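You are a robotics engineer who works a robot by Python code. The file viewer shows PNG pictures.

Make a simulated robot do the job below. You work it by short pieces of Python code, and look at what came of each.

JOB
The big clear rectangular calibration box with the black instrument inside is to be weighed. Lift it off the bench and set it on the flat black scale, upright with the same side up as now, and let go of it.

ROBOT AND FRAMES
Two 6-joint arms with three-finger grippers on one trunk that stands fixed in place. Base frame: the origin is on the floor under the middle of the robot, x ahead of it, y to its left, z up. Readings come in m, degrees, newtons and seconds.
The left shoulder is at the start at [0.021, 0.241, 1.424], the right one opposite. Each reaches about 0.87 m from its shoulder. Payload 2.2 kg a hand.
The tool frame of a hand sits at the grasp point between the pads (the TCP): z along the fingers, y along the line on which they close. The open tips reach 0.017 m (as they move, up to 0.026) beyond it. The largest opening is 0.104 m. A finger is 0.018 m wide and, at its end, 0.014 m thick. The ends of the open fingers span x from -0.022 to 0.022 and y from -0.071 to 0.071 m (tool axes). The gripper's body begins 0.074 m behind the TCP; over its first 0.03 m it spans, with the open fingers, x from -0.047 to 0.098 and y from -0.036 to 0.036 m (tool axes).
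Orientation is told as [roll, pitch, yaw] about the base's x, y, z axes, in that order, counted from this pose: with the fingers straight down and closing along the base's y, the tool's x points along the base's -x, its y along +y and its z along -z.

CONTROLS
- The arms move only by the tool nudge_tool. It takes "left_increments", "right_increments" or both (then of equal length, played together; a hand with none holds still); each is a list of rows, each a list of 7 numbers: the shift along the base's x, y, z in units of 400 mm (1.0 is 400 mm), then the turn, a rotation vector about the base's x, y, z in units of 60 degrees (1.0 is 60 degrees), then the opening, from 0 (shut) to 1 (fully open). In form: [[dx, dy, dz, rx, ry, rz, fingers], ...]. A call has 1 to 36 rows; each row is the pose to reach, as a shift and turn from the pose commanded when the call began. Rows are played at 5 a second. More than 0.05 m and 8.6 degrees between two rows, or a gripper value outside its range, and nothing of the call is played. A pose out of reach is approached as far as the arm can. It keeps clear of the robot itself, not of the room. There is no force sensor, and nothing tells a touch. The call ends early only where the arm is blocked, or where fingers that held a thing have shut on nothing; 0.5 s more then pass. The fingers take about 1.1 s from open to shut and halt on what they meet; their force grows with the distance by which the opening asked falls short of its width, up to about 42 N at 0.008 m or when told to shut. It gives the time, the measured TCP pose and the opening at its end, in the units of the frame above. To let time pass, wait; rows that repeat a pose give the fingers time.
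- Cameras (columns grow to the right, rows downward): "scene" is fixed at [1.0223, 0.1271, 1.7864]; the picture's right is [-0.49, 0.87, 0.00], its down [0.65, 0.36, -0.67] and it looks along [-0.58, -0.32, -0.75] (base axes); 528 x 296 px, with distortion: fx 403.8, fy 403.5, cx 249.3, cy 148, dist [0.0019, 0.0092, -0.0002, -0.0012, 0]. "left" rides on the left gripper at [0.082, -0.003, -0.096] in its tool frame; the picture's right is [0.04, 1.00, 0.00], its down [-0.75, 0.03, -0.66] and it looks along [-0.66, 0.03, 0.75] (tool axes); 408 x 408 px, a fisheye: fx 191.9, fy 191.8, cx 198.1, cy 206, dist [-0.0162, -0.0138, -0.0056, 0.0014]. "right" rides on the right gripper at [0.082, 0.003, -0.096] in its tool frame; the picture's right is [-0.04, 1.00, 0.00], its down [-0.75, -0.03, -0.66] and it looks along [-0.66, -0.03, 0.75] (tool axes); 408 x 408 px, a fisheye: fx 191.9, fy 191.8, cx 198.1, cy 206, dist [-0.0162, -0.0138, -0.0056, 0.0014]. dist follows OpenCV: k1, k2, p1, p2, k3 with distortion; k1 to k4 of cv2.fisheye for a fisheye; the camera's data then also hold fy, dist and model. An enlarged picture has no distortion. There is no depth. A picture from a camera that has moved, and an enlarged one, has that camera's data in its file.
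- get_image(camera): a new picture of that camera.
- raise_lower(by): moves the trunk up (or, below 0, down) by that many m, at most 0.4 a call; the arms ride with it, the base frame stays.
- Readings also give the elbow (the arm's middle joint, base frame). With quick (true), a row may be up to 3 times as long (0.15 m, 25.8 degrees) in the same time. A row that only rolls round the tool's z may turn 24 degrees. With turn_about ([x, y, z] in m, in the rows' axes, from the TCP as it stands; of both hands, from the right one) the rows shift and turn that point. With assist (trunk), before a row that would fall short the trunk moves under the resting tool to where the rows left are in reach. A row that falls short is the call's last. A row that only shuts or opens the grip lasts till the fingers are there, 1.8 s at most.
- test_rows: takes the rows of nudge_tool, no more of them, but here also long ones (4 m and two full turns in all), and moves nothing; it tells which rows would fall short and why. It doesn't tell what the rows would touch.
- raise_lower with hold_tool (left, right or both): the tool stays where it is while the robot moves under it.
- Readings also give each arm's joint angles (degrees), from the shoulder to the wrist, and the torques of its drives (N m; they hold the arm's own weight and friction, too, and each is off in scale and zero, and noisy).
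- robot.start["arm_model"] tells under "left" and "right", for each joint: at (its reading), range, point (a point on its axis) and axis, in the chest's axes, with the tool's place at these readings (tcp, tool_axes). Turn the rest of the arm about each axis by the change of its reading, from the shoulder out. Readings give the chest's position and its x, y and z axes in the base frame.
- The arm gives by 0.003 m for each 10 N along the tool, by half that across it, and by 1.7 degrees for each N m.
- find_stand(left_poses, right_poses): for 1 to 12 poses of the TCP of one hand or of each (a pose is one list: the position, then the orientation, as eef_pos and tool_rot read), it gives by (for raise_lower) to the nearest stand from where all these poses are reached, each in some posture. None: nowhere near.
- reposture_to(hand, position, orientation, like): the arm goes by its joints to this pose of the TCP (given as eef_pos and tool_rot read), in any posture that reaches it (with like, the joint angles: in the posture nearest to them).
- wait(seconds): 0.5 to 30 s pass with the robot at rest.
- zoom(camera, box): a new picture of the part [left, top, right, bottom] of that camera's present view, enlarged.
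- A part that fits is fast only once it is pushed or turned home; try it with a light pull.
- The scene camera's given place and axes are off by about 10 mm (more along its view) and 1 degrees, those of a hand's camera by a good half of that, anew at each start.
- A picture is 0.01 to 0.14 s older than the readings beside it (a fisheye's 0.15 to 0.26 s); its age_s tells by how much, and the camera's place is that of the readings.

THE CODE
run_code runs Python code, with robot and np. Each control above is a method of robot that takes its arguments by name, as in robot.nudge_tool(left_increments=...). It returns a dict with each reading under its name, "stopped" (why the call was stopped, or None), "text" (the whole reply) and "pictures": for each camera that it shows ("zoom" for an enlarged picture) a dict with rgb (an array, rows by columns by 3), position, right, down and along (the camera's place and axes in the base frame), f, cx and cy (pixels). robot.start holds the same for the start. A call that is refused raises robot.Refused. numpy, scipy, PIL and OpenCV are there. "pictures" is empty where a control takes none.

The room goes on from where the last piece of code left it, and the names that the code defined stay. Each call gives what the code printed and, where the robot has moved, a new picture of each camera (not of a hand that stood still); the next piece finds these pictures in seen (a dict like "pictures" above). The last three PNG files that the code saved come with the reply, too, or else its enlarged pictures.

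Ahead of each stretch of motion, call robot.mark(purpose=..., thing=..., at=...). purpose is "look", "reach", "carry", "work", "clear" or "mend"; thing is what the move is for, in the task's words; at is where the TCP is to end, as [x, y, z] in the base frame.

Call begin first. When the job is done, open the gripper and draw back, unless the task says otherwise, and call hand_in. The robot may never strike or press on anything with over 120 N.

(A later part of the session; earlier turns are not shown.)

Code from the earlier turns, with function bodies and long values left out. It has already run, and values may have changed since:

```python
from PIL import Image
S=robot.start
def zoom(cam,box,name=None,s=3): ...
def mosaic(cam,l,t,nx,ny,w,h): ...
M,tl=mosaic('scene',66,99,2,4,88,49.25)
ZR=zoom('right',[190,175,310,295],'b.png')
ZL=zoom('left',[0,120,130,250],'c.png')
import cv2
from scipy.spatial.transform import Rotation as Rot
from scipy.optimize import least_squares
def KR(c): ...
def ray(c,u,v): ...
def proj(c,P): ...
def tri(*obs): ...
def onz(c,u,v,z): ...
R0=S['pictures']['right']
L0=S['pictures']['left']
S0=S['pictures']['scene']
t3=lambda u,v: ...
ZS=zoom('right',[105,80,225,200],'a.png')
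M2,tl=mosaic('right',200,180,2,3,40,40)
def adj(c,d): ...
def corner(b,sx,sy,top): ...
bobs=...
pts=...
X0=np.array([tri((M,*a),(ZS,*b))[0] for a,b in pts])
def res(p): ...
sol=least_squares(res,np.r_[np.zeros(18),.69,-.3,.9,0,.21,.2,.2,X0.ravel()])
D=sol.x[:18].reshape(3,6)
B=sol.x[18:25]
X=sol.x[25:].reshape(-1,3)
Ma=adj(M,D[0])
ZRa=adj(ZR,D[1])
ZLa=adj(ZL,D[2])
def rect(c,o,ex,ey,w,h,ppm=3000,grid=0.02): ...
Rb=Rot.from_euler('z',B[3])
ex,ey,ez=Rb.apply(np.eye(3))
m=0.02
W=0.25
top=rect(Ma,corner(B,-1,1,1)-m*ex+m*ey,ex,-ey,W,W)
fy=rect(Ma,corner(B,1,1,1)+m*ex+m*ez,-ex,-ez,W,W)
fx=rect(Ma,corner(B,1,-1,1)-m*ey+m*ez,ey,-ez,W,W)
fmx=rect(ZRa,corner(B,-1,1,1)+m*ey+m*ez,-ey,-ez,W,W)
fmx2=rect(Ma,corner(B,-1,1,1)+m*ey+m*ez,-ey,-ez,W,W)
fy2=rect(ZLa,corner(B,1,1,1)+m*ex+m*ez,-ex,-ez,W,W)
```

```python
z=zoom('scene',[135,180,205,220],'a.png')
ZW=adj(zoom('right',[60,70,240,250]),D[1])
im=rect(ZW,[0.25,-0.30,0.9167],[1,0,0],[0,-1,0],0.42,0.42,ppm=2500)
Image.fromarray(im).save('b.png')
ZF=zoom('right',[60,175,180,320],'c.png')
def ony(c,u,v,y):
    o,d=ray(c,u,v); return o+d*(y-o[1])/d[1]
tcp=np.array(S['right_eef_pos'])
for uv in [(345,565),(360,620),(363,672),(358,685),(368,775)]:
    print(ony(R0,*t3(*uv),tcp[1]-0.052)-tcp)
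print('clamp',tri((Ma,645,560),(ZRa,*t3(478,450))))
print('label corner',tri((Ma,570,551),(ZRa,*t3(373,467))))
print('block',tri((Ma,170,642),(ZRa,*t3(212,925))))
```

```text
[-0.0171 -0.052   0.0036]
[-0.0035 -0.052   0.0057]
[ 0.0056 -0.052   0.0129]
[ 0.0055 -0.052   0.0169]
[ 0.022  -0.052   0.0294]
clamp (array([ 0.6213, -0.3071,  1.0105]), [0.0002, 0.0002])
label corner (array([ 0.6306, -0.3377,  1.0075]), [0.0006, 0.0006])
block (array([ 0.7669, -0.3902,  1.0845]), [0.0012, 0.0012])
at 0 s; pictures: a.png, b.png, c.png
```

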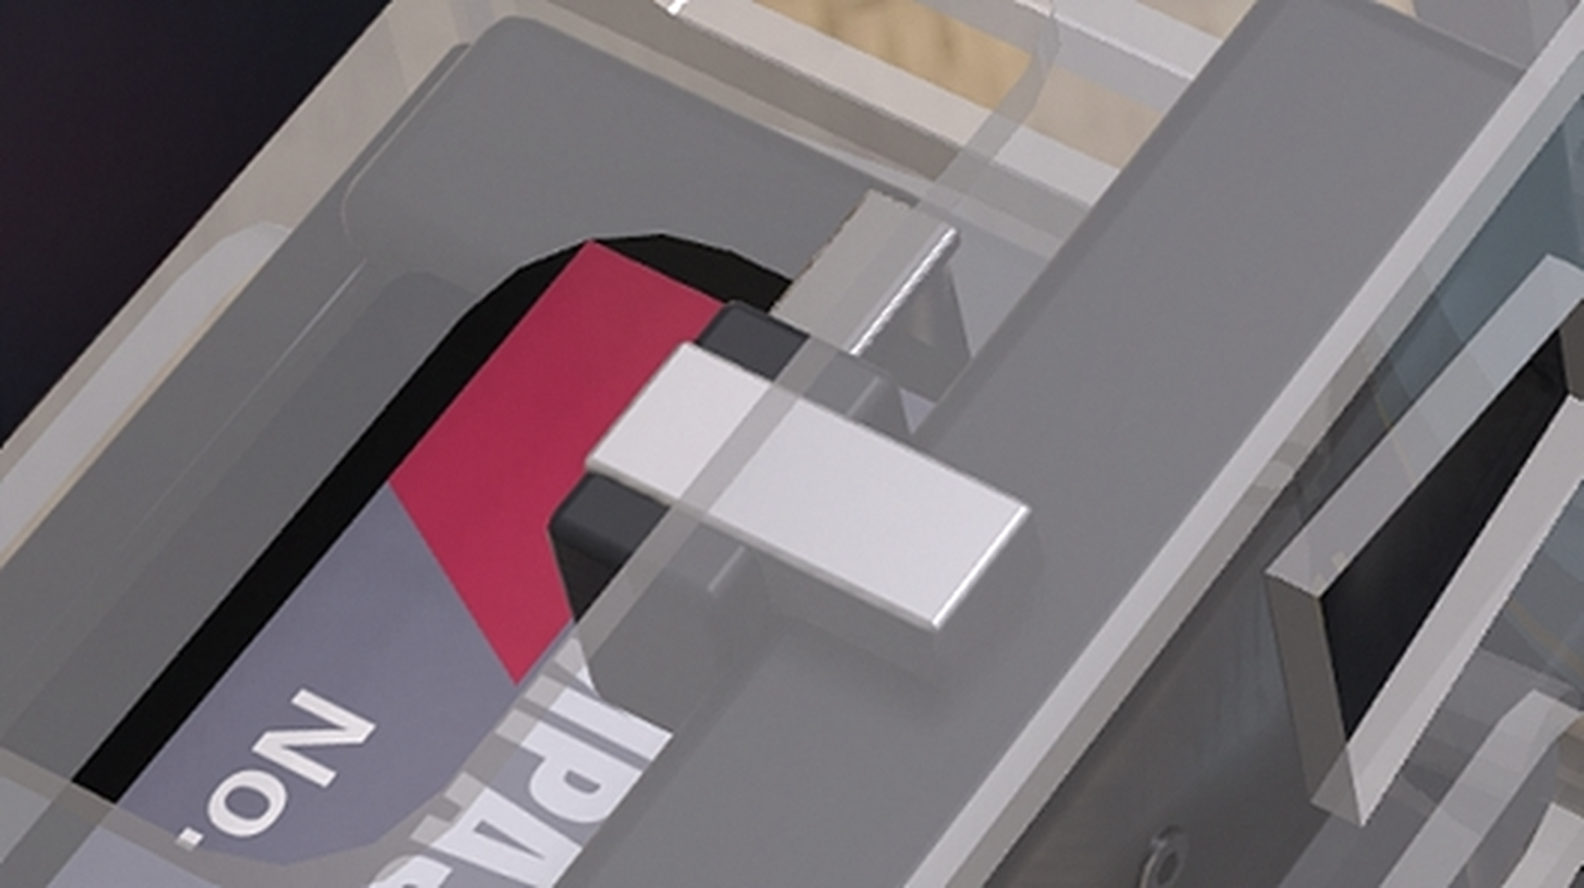

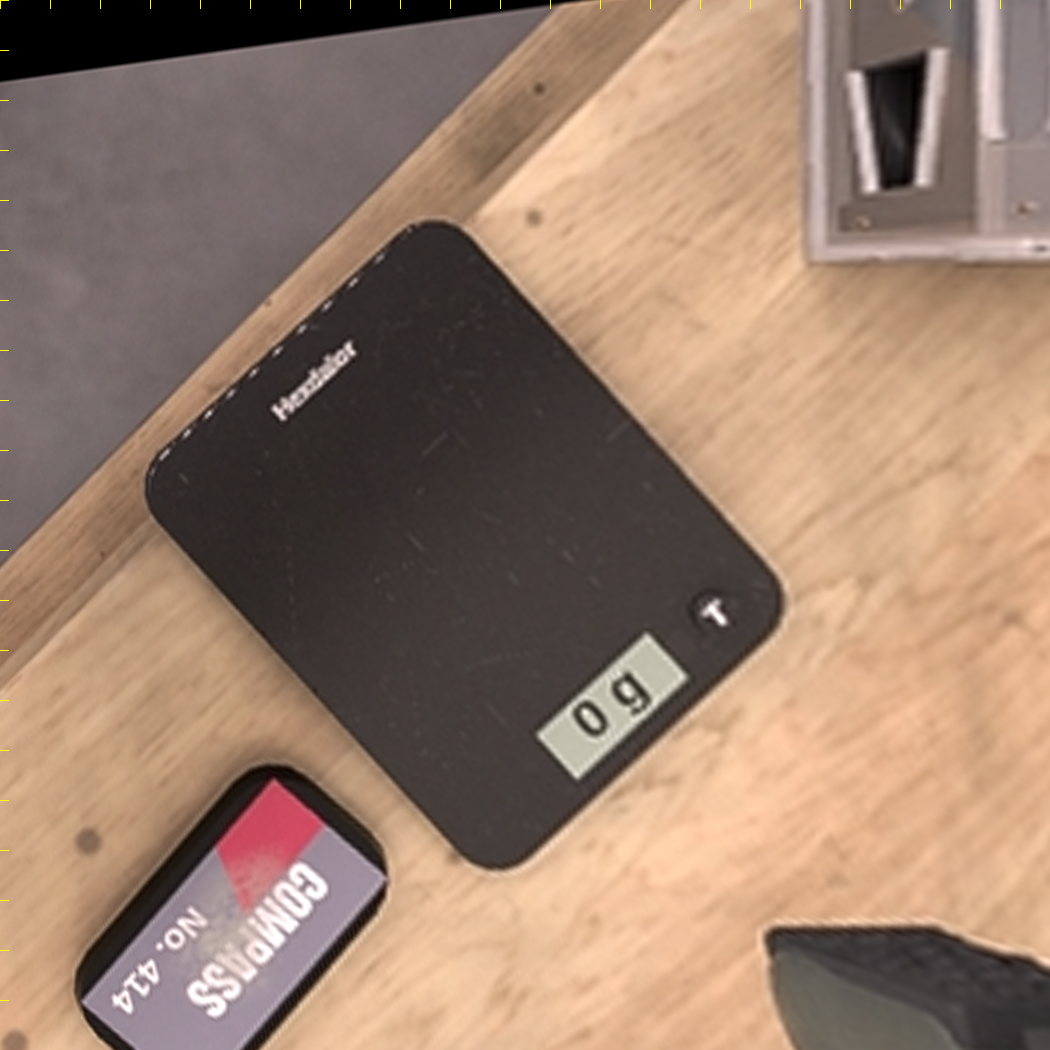

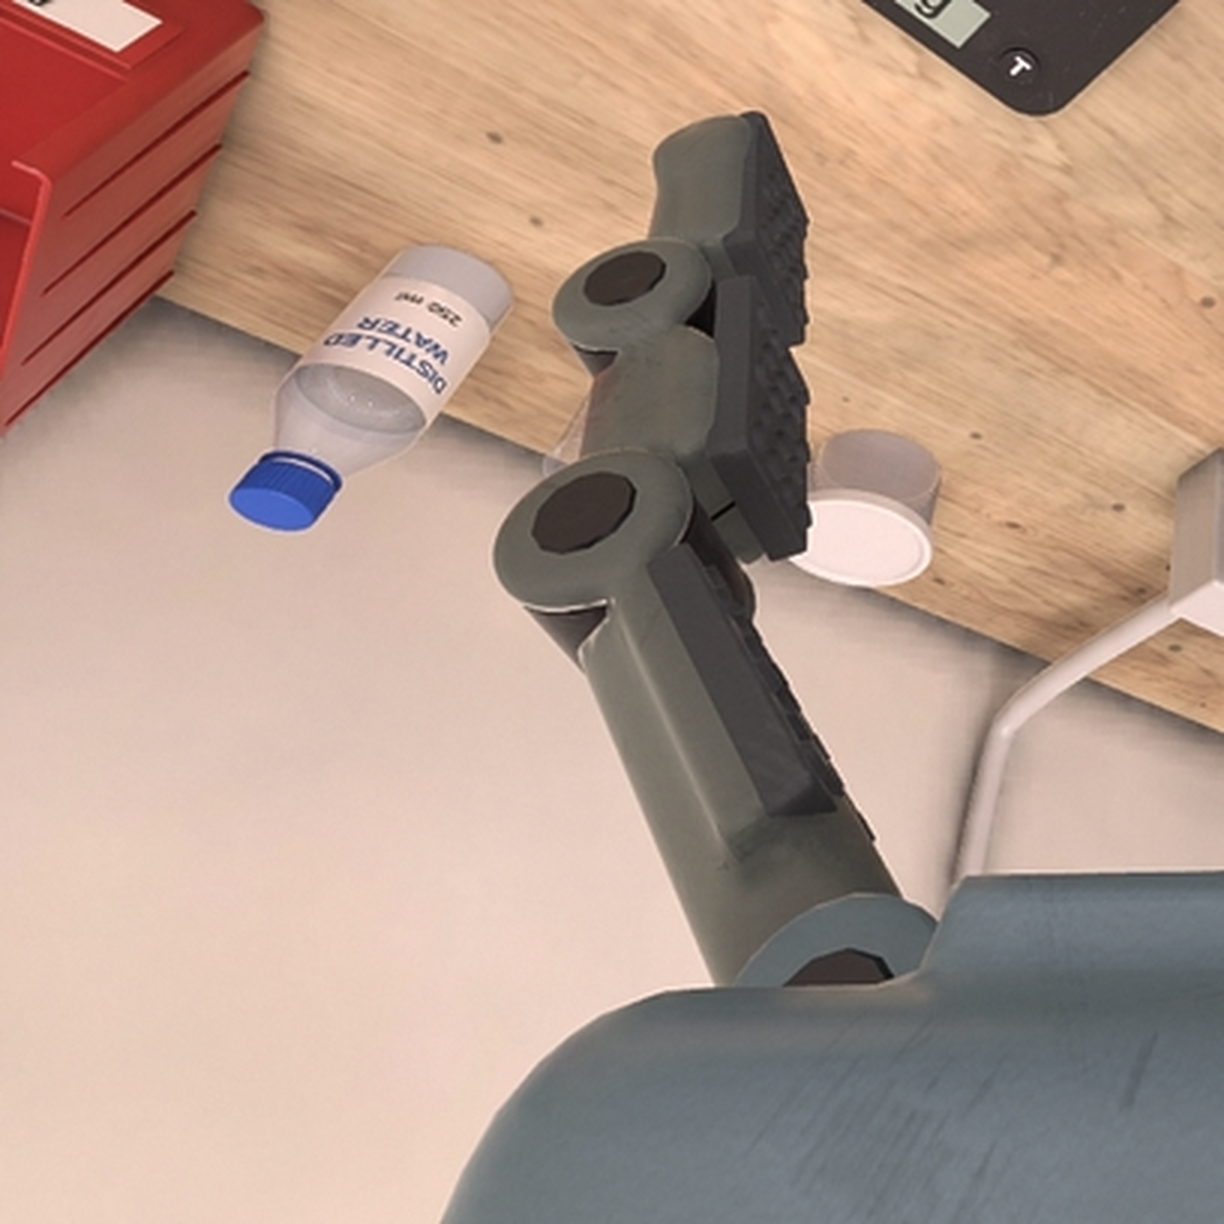

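```python
def onx(c,u,v,x):
    o,d=ray(c,u,v); return o+d*(x-o[0])/d[0]
for uv,x in [((760,113),-.009),((808,218),.009),((752,235),-.009),((752,277),-.009),((745,445),-.009),((806,548),.009)]:
    print(onx(ZF,*t3(*uv),tcp[0]+x)-tcp, onx(adj(ZF,D[1]),*t3(*uv),tcp[0]+x)-tcp)
from scipy.interpolate import CubicSpline
cmdP=np.array(S['right_eef_pos']);cmdR=Rot.identity()
def mkrows(poses,P0=None,R0_=None):
    P0=cmdP if P0 is None else P0; R0_=cmdR if R0_ is None else R0_
    return [[*map(float,(p-P0)/0.4),*map(float,(r*R0_.inv()).as_rotvec(degrees=True)/60),float(g)] for p,r,g in poses]
def ease(n): 
    t=np.arange(1,n+1)/n; return (1-np.cos(np.pi*t))/2
def bez(ctrl,s):
    c=[np.array(x,float) for x in ctrl]
    while len(c)>1: c=[a*(1-s)+b*s for a,b in zip(c,c[1:])]
    return c[0]
def slerp(a,b,s): return Rot.from_rotvec((b*a.inv()).as_rotvec()*s)*a
def go(poses):
    global cmdP,cmdR,last
    last=robot.nudge_tool(right_increments=mkrows(poses))
    cmdP,cmdR=np.array(poses[-1][0]),poses[-1][1]
    print('stopped',last['stopped'],'cmd',cmdP,cmdR.as_euler('xyz',degrees=True))
    for k in last:
        if k.startswith('right') or k=='time_s': print(k,last[k])
    return last
Rg=Rb*Rot.from_euler('y',-17,degrees=True)
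G=np.array([B[0],B[1],B[2]+B[6]-0.011])-ey*(B[5]/2-0.0225)
zt=Rg.apply([0,0,-1]);pre=G-zt*0.065
print(G,pre,zt)
SC=np.array([0.4364,-0.518,0.9167]);sa=np.array([np.cos(np.radians(-47.8)),np.sin(np.radians(-47.8)),0]);sb=np.array([-sa[1],sa[0],0])
for yaw,C in [(42.2,SC-0.026*sa+0.011*sb),(-47.8,SC-0.037*sa+0.003*sb)]:
    dR=Rot.from_euler('z',np.radians(yaw)-B[3]);Pl=C+dR.apply(G-B[:3])
    ps=[(pre,Rg,.8),(G,Rg,.8),(G+[0,0,.06],Rg,.8),(Pl+[0,0,.04],dR*Rg,.8),(Pl,dR*Rg,.8),(Pl-dR.apply(zt)*.12,dR*Rg,.8)]
    print(yaw,Pl,robot.test_rows(right_increments=mkrows(ps))['text'])
```

```text
[-0.009  -0.0588 -0.0082] [-0.009  -0.0612 -0.0136]
[ 0.009  -0.0597 -0.0104] [ 0.009  -0.0613 -0.0149]
[-0.009  -0.052   0.0134] [-0.009  -0.0537  0.0098]
[-0.009  -0.0498  0.0196] [-0.009  -0.0512  0.0165]
[-0.009  -0.043   0.0398] [-0.009  -0.0439  0.0383]
[ 0.009  -0.0443  0.038 ] [ 0.009  -0.0447  0.0367]
[ 0.6892 -0.3797  1.0901] [ 0.6702 -0.3799  1.1522] [ 0.2923  0.0037 -0.9563]
42.2 [ 0.4761 -0.5455  1.1074] right hand would fall short: row 1, 2, 3, 4 (row 1: joint 2 at its end (1 is at the shoulder); short by 0.204 m and 10.0 degrees; another posture of the arm reaches the last pose; with assist the robot looks for a place from which the rows are in reach)
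-47.8 [ 0.3597 -0.5376  1.1074] right hand would fall short: row 1, 2, 3, 4, 5, 6 (row 1: joint 2 at its end (1 is at the shoulder); short by 0.204 m and 10.0 degrees; the last pose is in reach with the trunk moved by -0.2 m; with assist the robot looks for a place from which the rows are in reach)
at 0 s; pictures: scene
```

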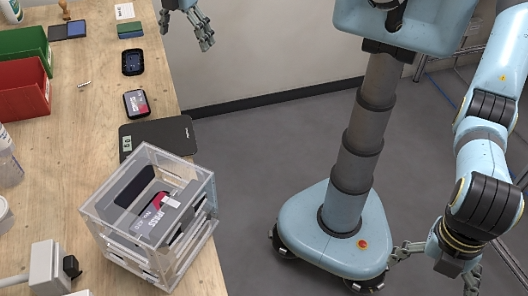

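```python
AM=S['arm_model']['right'];CH=np.array(S['chest position']);CA=np.array(S['chest axes']).T
rng_=np.array(AM['range']);J=[0,1,3,4,5,6]
T0=np.diag([-1,1,-1.])
def fk(q,dz=0,am=AM,full=False):
    R=np.eye(3);t=np.zeros(3);ps=[];axs=[]
    for i in range(7):
        p=np.array(am['point'][i]);a=np.array(am['axis'][i])
        ps.append(CA@(R@p+t)+CH+[0,0,dz]);axs.append(CA@R@a)
        if i==2: continue
        Ri=cv2.Rodrigues(a/np.linalg.norm(a)*np.radians(q[i]-am['at'][i]))[0]
        t=R@(p-Ri@p)+t;R=R@Ri
    P=CA@(R@np.array(am['tcp'])+t)+CH+[0,0,dz];Rt=CA@R@np.array(am['tool_axes']).T@T0
    return (P,Rt,np.array(ps),np.array(axs)) if full else (P,Rt)
def q7(x): return np.r_[x[:2],0,x[2:]]
def ik(P,R,q0,dz=0,am=AM):
    Rm=R.as_matrix()
    def f(x):
        p,r=fk(q7(x),dz,am);return np.r_[p-P,0.3*cv2.Rodrigues(r@Rm.T)[0].ravel()]
    s=least_squares(f,np.clip(np.array(q0)[J],rng_[J,0]+.01,rng_[J,1]-.01),bounds=(rng_[J,0],rng_[J,1]),max_nfev=60,diff_step=1e-4)
    return q7(s.x),np.linalg.norm(s.fun)
def allik(P,R,dz=0,n=25):
    out=[];g=np.random.default_rng(0)
    for i in range(n):
        q,e=ik(P,R,g.uniform(rng_[:,0],rng_[:,1]),dz)
        if e<1e-3 and not any(abs(q-o).max()<3 for o in out): out.append(q)
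    return out
q0=np.array(S['right_joint angles'])
print(fk(q0))
def show(n,P,R,dz=0):
    print(n,P)
    for q in allik(P,R,dz): print('   ',q.round(0),'elbow',fk(q,dz,full=True)[2][3])
show('start',cmdP,cmdR);show('pre',pre,Rg);show('G',G,Rg)
for yaw,C in [(42.2,SC-0.026*sa+0.011*sb),(-47.8,SC-0.037*sa+0.003*sb)]:
    dR=Rot.from_euler('z',np.radians(yaw)-B[3]);Pl=C+dR.apply(G-B[:3]);show(yaw,Pl,dR*Rg)
ZG=zoom('scene',[140,0,235,55],'a.png')
```

```text
(array([ 0.3537, -0.4241,  1.2493]), array([[ 1.    ,  0.0002,  0.0004],
       [-0.0002,  1.    ,  0.0006],
       [-0.0004, -0.0006,  1.    ]]))
start [ 0.3549 -0.4248  1.2496]
    [ -11.  120.    0.  120.  -69.   65. -152.] elbow [ 0.084  -0.5386  1.5841]
    [-11. 120.   0. 120. 111. -65.  28.] elbow [ 0.0839 -0.5387  1.5839]
pre [ 0.6702 -0.3799  1.1522]
    [ 55.  15.   0.  57.  12. -96.  -9.] elbow [ 0.3091 -0.3295  1.2592]
G [ 0.6892 -0.3797  1.0901]
    [ 57.  14.   0.  43.  11. -83. -11.] elbow [ 0.3156 -0.321   1.2667]
42.2 [ 0.4761 -0.5455  1.1074]
    [-53. 127.   0.  79. -19.  37. 107.] elbow [ 0.2046 -0.514   1.5225]
    [  23.   53.    0.   79. -117.   95.  131.] elbow [ 0.1275 -0.514   1.2444]
    [ 23.  53.   0.  79.  63. -95. -49.] elbow [ 0.1276 -0.514   1.2443]
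-47.8 [ 0.3597 -0.5376  1.1074]
at 0 s; pictures: a.png
```

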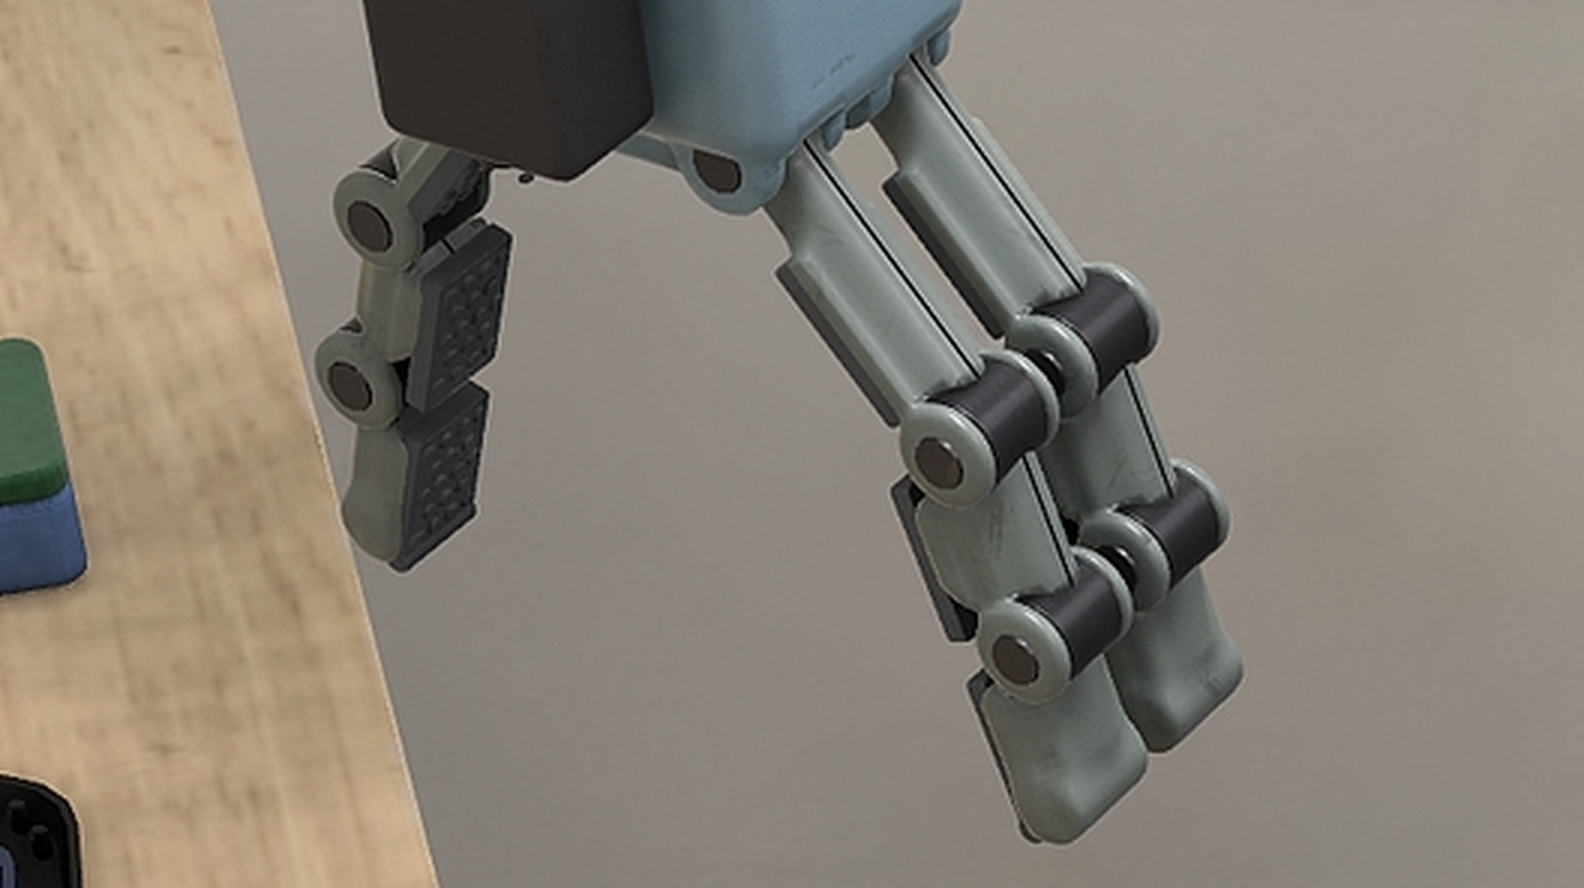

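```python
ZGa=adj(ZG,D[0])
for n,uv,x in [('thumb tip',(402,571),.009),('thumb dist prox',(420,432),.009),('thumb mid dist',(418,413),.009),('thumb mid prox',(440,283),.009),('f tip',(1022,838),.022),('f dist prox',(967,683),.022),('f mid dist',(950,640),.022),('f mid prox',(890,488),.022),('th j2',(368,226),.009),('th j3',(349,387),.009),('f j2',(938,463),.022),('f j3',(1015,660),.022),('f j1',(718,170),.026)]:
    print(n,onx(ZGa,*t3(*uv),tcp[0]+x)-tcp)
pre1=G-zt*0.11
q1,e=ik(pre1,Rg,[55,15,0,57,12,-96,-9]);print(pre1,q1,e)
for s in np.linspace(0,1,11):
    P,R,ps,_=fk(q0+(q1-q0)*s,full=True);print(round(s,1),P,Rot.from_matrix(R).as_euler('xyz',degrees=True).round(0),ps[3])
```

```text
thumb tip [ 0.009  -0.0618 -0.0168]
thumb dist prox [ 0.009  -0.0532  0.0093]
thumb mid dist [ 0.009  -0.0529  0.0126]
thumb mid prox [ 0.009  -0.0443  0.0362]
f tip [ 0.022   0.0596 -0.0171]
f dist prox [0.022  0.0528 0.0068]
f mid dist [0.022  0.0507 0.0132]
f mid prox [0.022  0.0432 0.0354]
th j2 [ 0.009  -0.0562  0.042 ]
th j3 [ 0.009  -0.0656  0.0133]
f j2 [0.022  0.0521 0.0419]
f j3 [0.022  0.0617 0.0134]
f j1 [0.026  0.0236 0.0803]
[ 0.657  -0.3801  1.1953] [  56.0916   15.9811    0.       63.7856   12.9411 -103.4804   -7.8212] 4.544689012351301e-12
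0.0 [ 0.3537 -0.4241  1.2493] [-0.  0. -0.] [ 0.0832 -0.5394  1.5829]
0.1 [ 0.3922 -0.4701  1.2653] [ -1. -10.   0.] [ 0.0594 -0.5648  1.533 ]
0.2 [ 0.4225 -0.5154  1.2744] [ -2. -18.  -1.] [ 0.0484 -0.5796  1.4769]
0.3 [ 0.4472 -0.5551  1.2737] [ -2. -24.  -4.] [ 0.0514 -0.5835  1.4188]
0.4 [ 0.4703 -0.5841  1.2624] [ -2. -27.  -6.] [ 0.0681 -0.5761  1.3634]
0.5 [ 0.4952 -0.5977  1.2426] [ -1. -29.  -9.] [ 0.0972 -0.5579  1.3147]
0.6 [ 0.5245 -0.5923  1.2187] [ -0. -29. -11.] [ 0.1361 -0.5293  1.2765]
0.7 [ 0.5582 -0.5664  1.1968] [  1. -27. -11.] [ 0.181  -0.4914  1.2515]
0.8 [ 0.5944 -0.5203  1.1828] [  2. -24.  -9.] [ 0.228  -0.4453  1.2412]
0.9 [ 0.629  -0.4568  1.1815] [  1. -21.  -5.] [ 0.2724 -0.3925  1.2457]
1.0 [ 0.657  -0.3801  1.1953] [  0. -17.   1.] [ 0.3101 -0.3348  1.2641]
at 0 s; pictures: none, as the robot has not moved
```

```python
G=np.array([B[0],B[1],B[2]+B[6]-0.020])-ey*(B[5]/2-0.0225)
pre1=G-zt*0.115
robot.mark(purpose='reach',thing='calibration box',at=G.tolist())
eul=Rg.as_euler('xyz',degrees=True)
last=robot.reposture_to(hand='right',position=pre1.tolist(),orientation=eul.tolist(),like=q1.tolist())
print(last['text'])
cmdP=pre1.copy();cmdR=Rg
```

```text
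time_s: 4.4
left_eef_pos: [0.6136, 0.2405, 1.1324]
left_tool_rot: [0.0, 0.2, 0.0]
left_width: 0.1042
left_joint angles: [53.1, 0.0, 0.0, 61.8, 0.0, -114.7, 0.0]
left_joint torques: [23.04, 1.2, 0.68, 7.54, -0.24, -0.19, 0.02]
left_elbow: [0.3132, 0.2429, 1.2433]
right_eef_pos: [0.6556, -0.3807, 1.1902]
right_tool_rot: [-0.1, -17.1, 0.5]
right_width: 0.104
right_joint angles: [55.0, 16.1, 0.0, 65.1, 13.1, -103.5, -7.3]
right_joint torques: [21.03, 2.24, 0.38, 5.12, 0.28, 0.34, 0.05]
right_elbow: [0.3061, -0.334, 1.2597]
trunk travel left (down, up): [-0.616, 0.126]
chest position: [0.0006, 0.0007, 1.4237]
chest axes: [[1.0, 0.0, -0.0039], [0.0, 1.0, 0.0001], [0.0039, -0.0001, 1.0]]
at 4 s; pictures: scene, right
```

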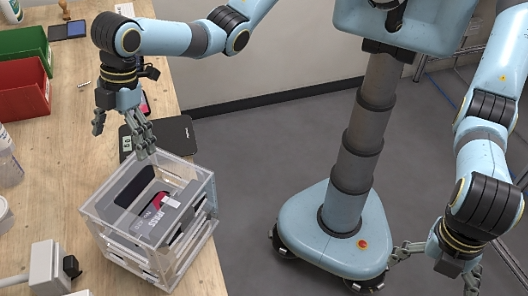

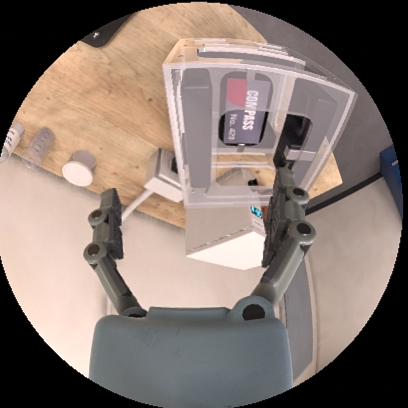

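```python
def adjh(c,Rh=None):
    Rh=Rot.from_euler('xyz',last['right_tool_rot'],degrees=True) if Rh is None else Rh
    return adj(c,np.r_[Rh.apply(D[1,:3]),Rh.apply(D[1,3:])])
def overlay(c,segs,name,s=3):
    im=cv2.resize(c['rgb'],None,fx=s,fy=s,interpolation=cv2.INTER_CUBIC)
    for a,b in segs:
        q=(proj(c,np.linspace(a,b,12))+.5)*s-.5
        for p in q: cv2.circle(im,(int(round(p[0])),int(round(p[1]))),2,(0,255,0),-1)
    Image.fromarray(im).save(name)
def boxsegs(b):
    cs=[(-1,-1),(1,-1),(1,1),(-1,1)];s=[]
    for i in range(4):
        for t in(0,1): s.append((corner(b,*cs[i],t),corner(b,*cs[(i+1)%4],t)))
        s.append((corner(b,*cs[i],0),corner(b,*cs[i],1)))
    return s
Z1=zoom('right',[140,40,320,220]);Rh1=Rot.from_euler('xyz',last['right_tool_rot'],degrees=True);R1=seen['right']
overlay(adjh(Z1),boxsegs(B),'a.png')
overlay(adjh(R1),boxsegs(B),'b.png')
ZG1=zoom('scene',[60,90,200,170],'c.png')
```

```text
at 4 s; pictures: a.png, b.png, c.png
```

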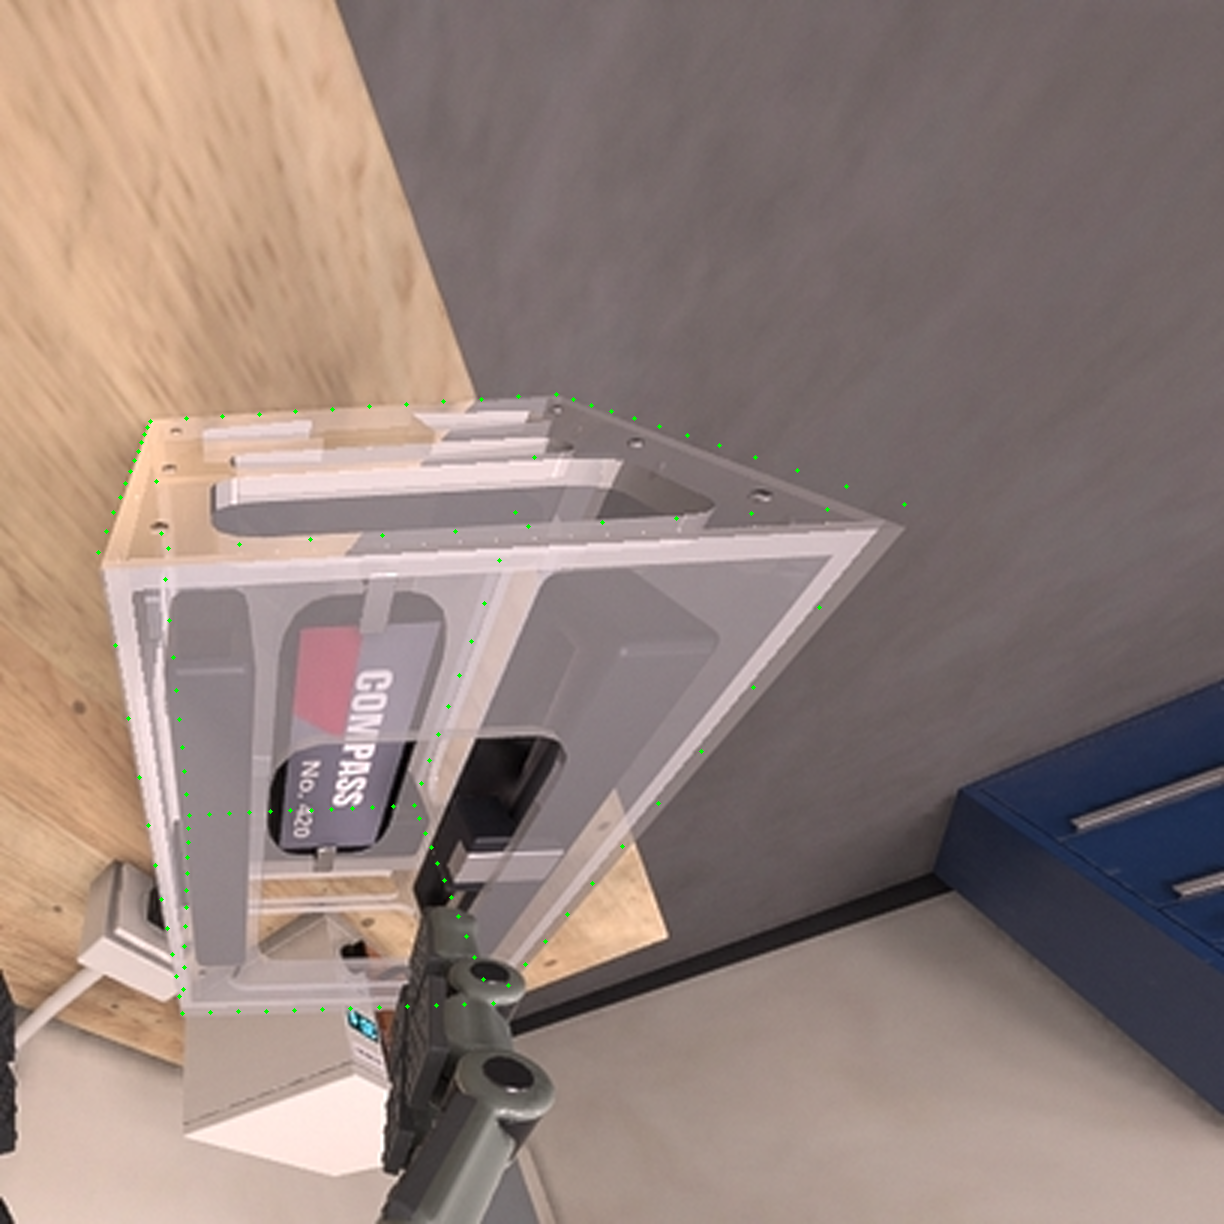

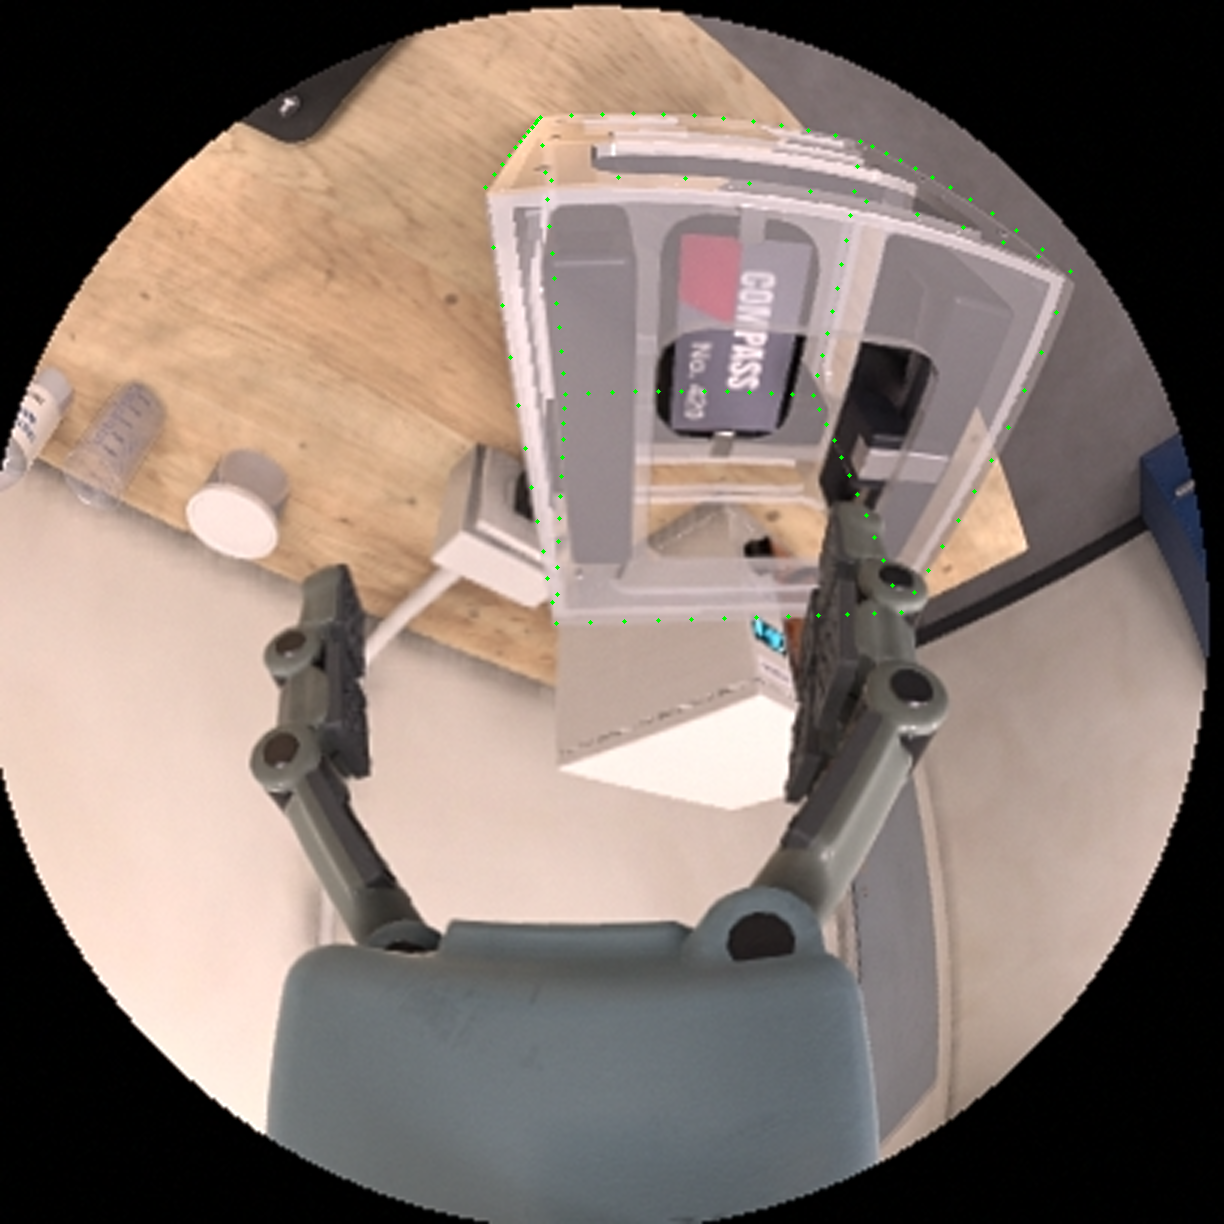

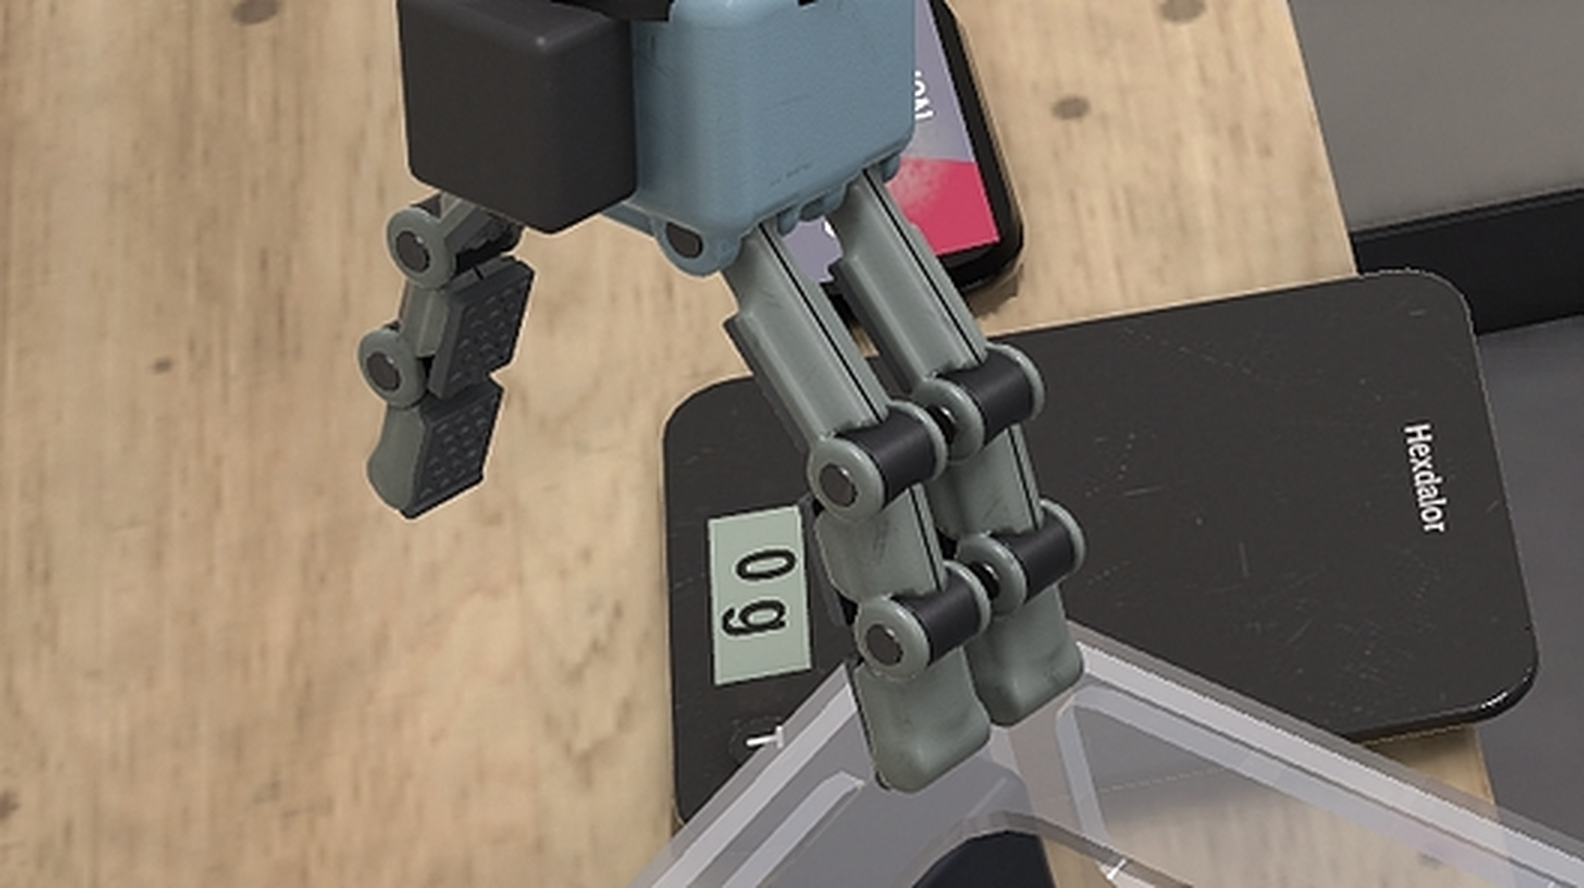

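```python
P1=np.array(last['right_eef_pos'])
b1=[((-1,-1,1),t3(104,569)),((-1,1,1),t3(906,528)),((1,-1,1),t3(182,1016)),((-1,-1,0),t3(151,420)),((-1,1,0),t3(557,395))]
kn=[((368,226),(412,250),(281,750)),((349,387),(382,373),(291,644)),((938,463),(837,485),(912,685)),((1015,660),(884,647),(896,577))]
K0=np.array([[.011,-.054,.042],[.011,-.0636,.0133],[.024,.054,.042],[.024,.0636,.0133]])
def res2(p):
    r=list(res(p[:-12]));d=p[:18].reshape(3,6);b=p[18:25];K=p[-12:].reshape(4,3)
    c=adj(Z1,np.r_[Rh1.apply(d[1,:3]),Rh1.apply(d[1,3:])])
    for s,uv in b1: r+=list((proj(c,corner(b,*s))[0]-uv)/0.6)
    for k,(a,bb,cc) in zip(K,kn):
        r+=list((proj(adj(ZG,d[0]),tcp+k)[0]-t3(*a))/2)+list((proj(adj(ZG1,d[0]),P1+Rh1.apply(k))[0]-t3(*bb))/2)
        r+=list((proj(adj(R0,d[1]),tcp+k*[-1,1,1])[0]-t3(*cc))/0.8)
    r+=list((K[:2,1]+K[2:,1])/0.0005)+list((K[:2,2]-K[2:,2])/0.0005)+list((K[:,0]-K0[:,0])/0.001)
    return np.array(r)
s2=least_squares(res2,np.r_[sol.x,K0.ravel()])
Dold,Xold=D.copy(),X.copy()
D=s2.x[:18].reshape(3,6);B=s2.x[18:25];X=s2.x[25:-12].reshape(-1,3)
print(s2.cost,D,B,X-Xold,s2.x[-12:].reshape(4,3),sep='\n');print(np.sqrt(np.diag(np.linalg.inv(s2.jac.T@s2.jac)))[18:25]);print(s2.fun.round(1))
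Ma=adj(M,D[0]);Rb=Rot.from_euler('z',B[3]);ex,ey,ez=Rb.apply(np.eye(3))
top=rect(adjh(Z1,Rh1),corner(B,-1,1,1)-m*ex+m*ey,ex,-ey,W,W)
fmy=rect(Ma,corner(B,-1,-1,1)-m*ex+m*ez,ex,-ez,W,W)
Image.fromarray(np.hstack([top,fmy])).save('a.png')
```

```text
25.381138257027725
[[ 0.0011 -0.0083 -0.0014 -0.0038  0.0031 -0.0052]
 [-0.0061  0.0025  0.0024  0.0043  0.0055  0.0041]
 [ 0.0035  0.0014  0.0004 -0.0021  0.0042  0.0065]]
[ 0.6893 -0.3048  0.9028  0.01    0.2116  0.1902  0.2018]
[[0.0013 0.003  0.0029]
 [0.0013 0.0029 0.0028]
 [0.0013 0.0027 0.0029]
 [0.0013 0.0028 0.0029]
 [0.0014 0.0024 0.0027]
 [0.0013 0.0023 0.0027]
 [0.0022 0.0041 0.0034]
 [0.0015 0.0032 0.0026]
 [0.0014 0.0033 0.0027]]
[[ 0.0107 -0.054   0.0442]
 [ 0.0106 -0.0634  0.0154]
 [ 0.0239  0.054   0.0441]
 [ 0.0237  0.0634  0.0153]]
[0.0011 0.0006 0.0037 0.0018 0.0008 0.0008 0.001 ]
[ 1.3  0.2  0.5  0.3 -0.9  0.5  0.2 -0.5  0.5  1.  -0.3 -0.2  0.3 -0.4  0.4  3.9 -0.2 -2.8 -0.3 -0.7 -0.5 -0.8 -0.6  0.1  0.2 -0.2  0.6  0.3  0.2
  0.2 -0.2  0.1  0.1  0.1 -0.1 -0.  -0.3 -0.1  0.2 -0.1  0.2  0.2 -0.2  0.1 -0.3 -0.   0.1 -0.1 -0.2 -0.3  0.2  0.  -0.3 -0.6  0.2 -0.  -0.5 -0.2
  0.3 -0.2  0.3  0.2 -0.2  0.1  0.1  0.1 -0.   0.1  0.  -0.2 -0.3  0.2 -1.2 -0.2 -0.4  0.3 -0.5 -1.5  0.6  0.6  0.7  0.9  0.7  0.8  0.3  0.1 -0.3
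  0.7  1.1 -1.1 -0.4 -0.4 -1.   0.5  0.8 -0.   0.7  1.2  1.1 -0.2  0.  -0.2 -0.4  0.3 -0.3 -0.2  0.1 -0.  -0.7  0.2 -0.4 -0.1  0.3 -0.1 -0.3  0.1
  0.2 -0.1  0.4 -0.2 -0.6  0.2  0.  -0.   0.   0.2  0.1 -0.3 -0.4 -0.1 -0.3]
at 4 s; pictures: a.png
```

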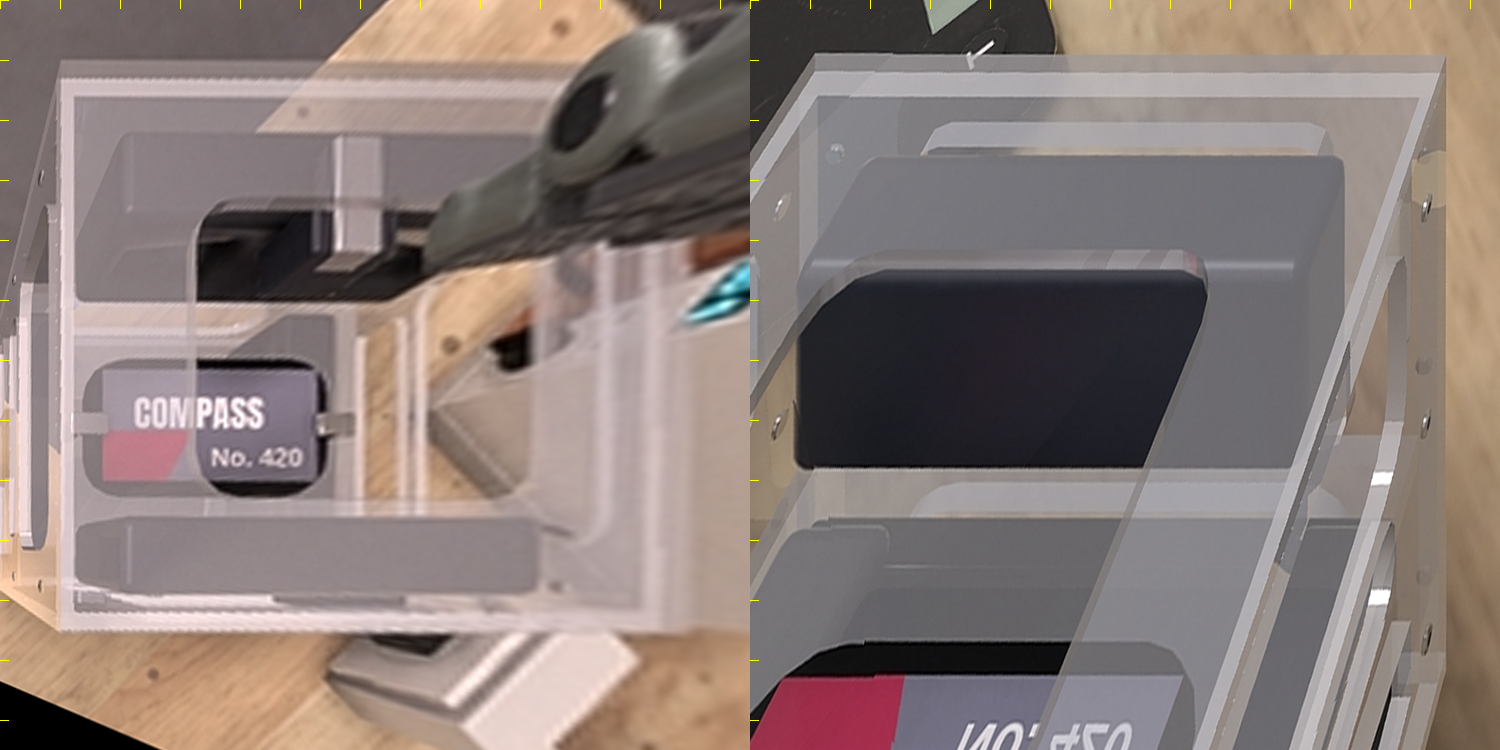

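```python
SC=SC+(X-Xold)[:6].mean(0)
Rg=Rb*Rot.from_euler('y',-17,degrees=True);zt=Rg.apply([0,0,-1])
G=np.array([B[0],B[1],B[2]+B[6]-0.020])-ey*(B[5]/2-0.022)+ex*0.004
robot.mark(purpose='reach',thing='calibration box',at=G.tolist())
a,ra=cmdP.copy(),cmdR
ps=[(a+(G-a)*s,slerp(ra,Rg,s),1-0.27*s) for s in ease(10)]
r=go(ps)
tq0=np.array(r['right_joint torques'])
if r['stopped'] is None and np.linalg.norm(np.array(r['right_eef_pos'])-G)<0.003:
    go([(G,Rg,0.0)])
    Z2=zoom('scene',[60,140,230,240],'a.png')
    Z3=zoom('right',[110,130,290,310],'b.png')
```

```text
stopped None cmd [ 0.6941 -0.3778  1.0846] [  0.     -17.       0.5749]
time_s 6.9
right_eef_pos [0.6941, -0.3781, 1.0844]
right_tool_rot [0.2, -16.7, 0.5]
right_width 0.0756
right_joint angles [58.1, 13.1, 0.0, 39.9, 10.1, -81.9, -10.6]
right_joint torques [21.63, 1.17, 0.38, 5.29, 0.2, 0.3, 0.08]
right_elbow [0.321, -0.3164, 1.2706]
right joints allow a turn about the tool's z of [180.0, -160.0]
stopped None cmd [ 0.6941 -0.3778  1.0846] [  0.     -17.       0.5749]
time_s 8.1
right_eef_pos [0.6949, -0.3787, 1.0844]
right_tool_rot [0.1, -16.9, 0.4]
right_width 0.0415
right_joint angles [58.0, 13.2, 0.0, 40.0, 10.2, -81.8, -10.6]
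right_joint torques [21.92, 0.07, 0.42, 4.81, 1.06, 0.07, -0.01]
right_elbow [0.321, -0.3164, 1.2706]
right joints allow a turn about the tool's z of [180.0, -160.0]
at 8 s; pictures: scene, right, a.png, b.png
```

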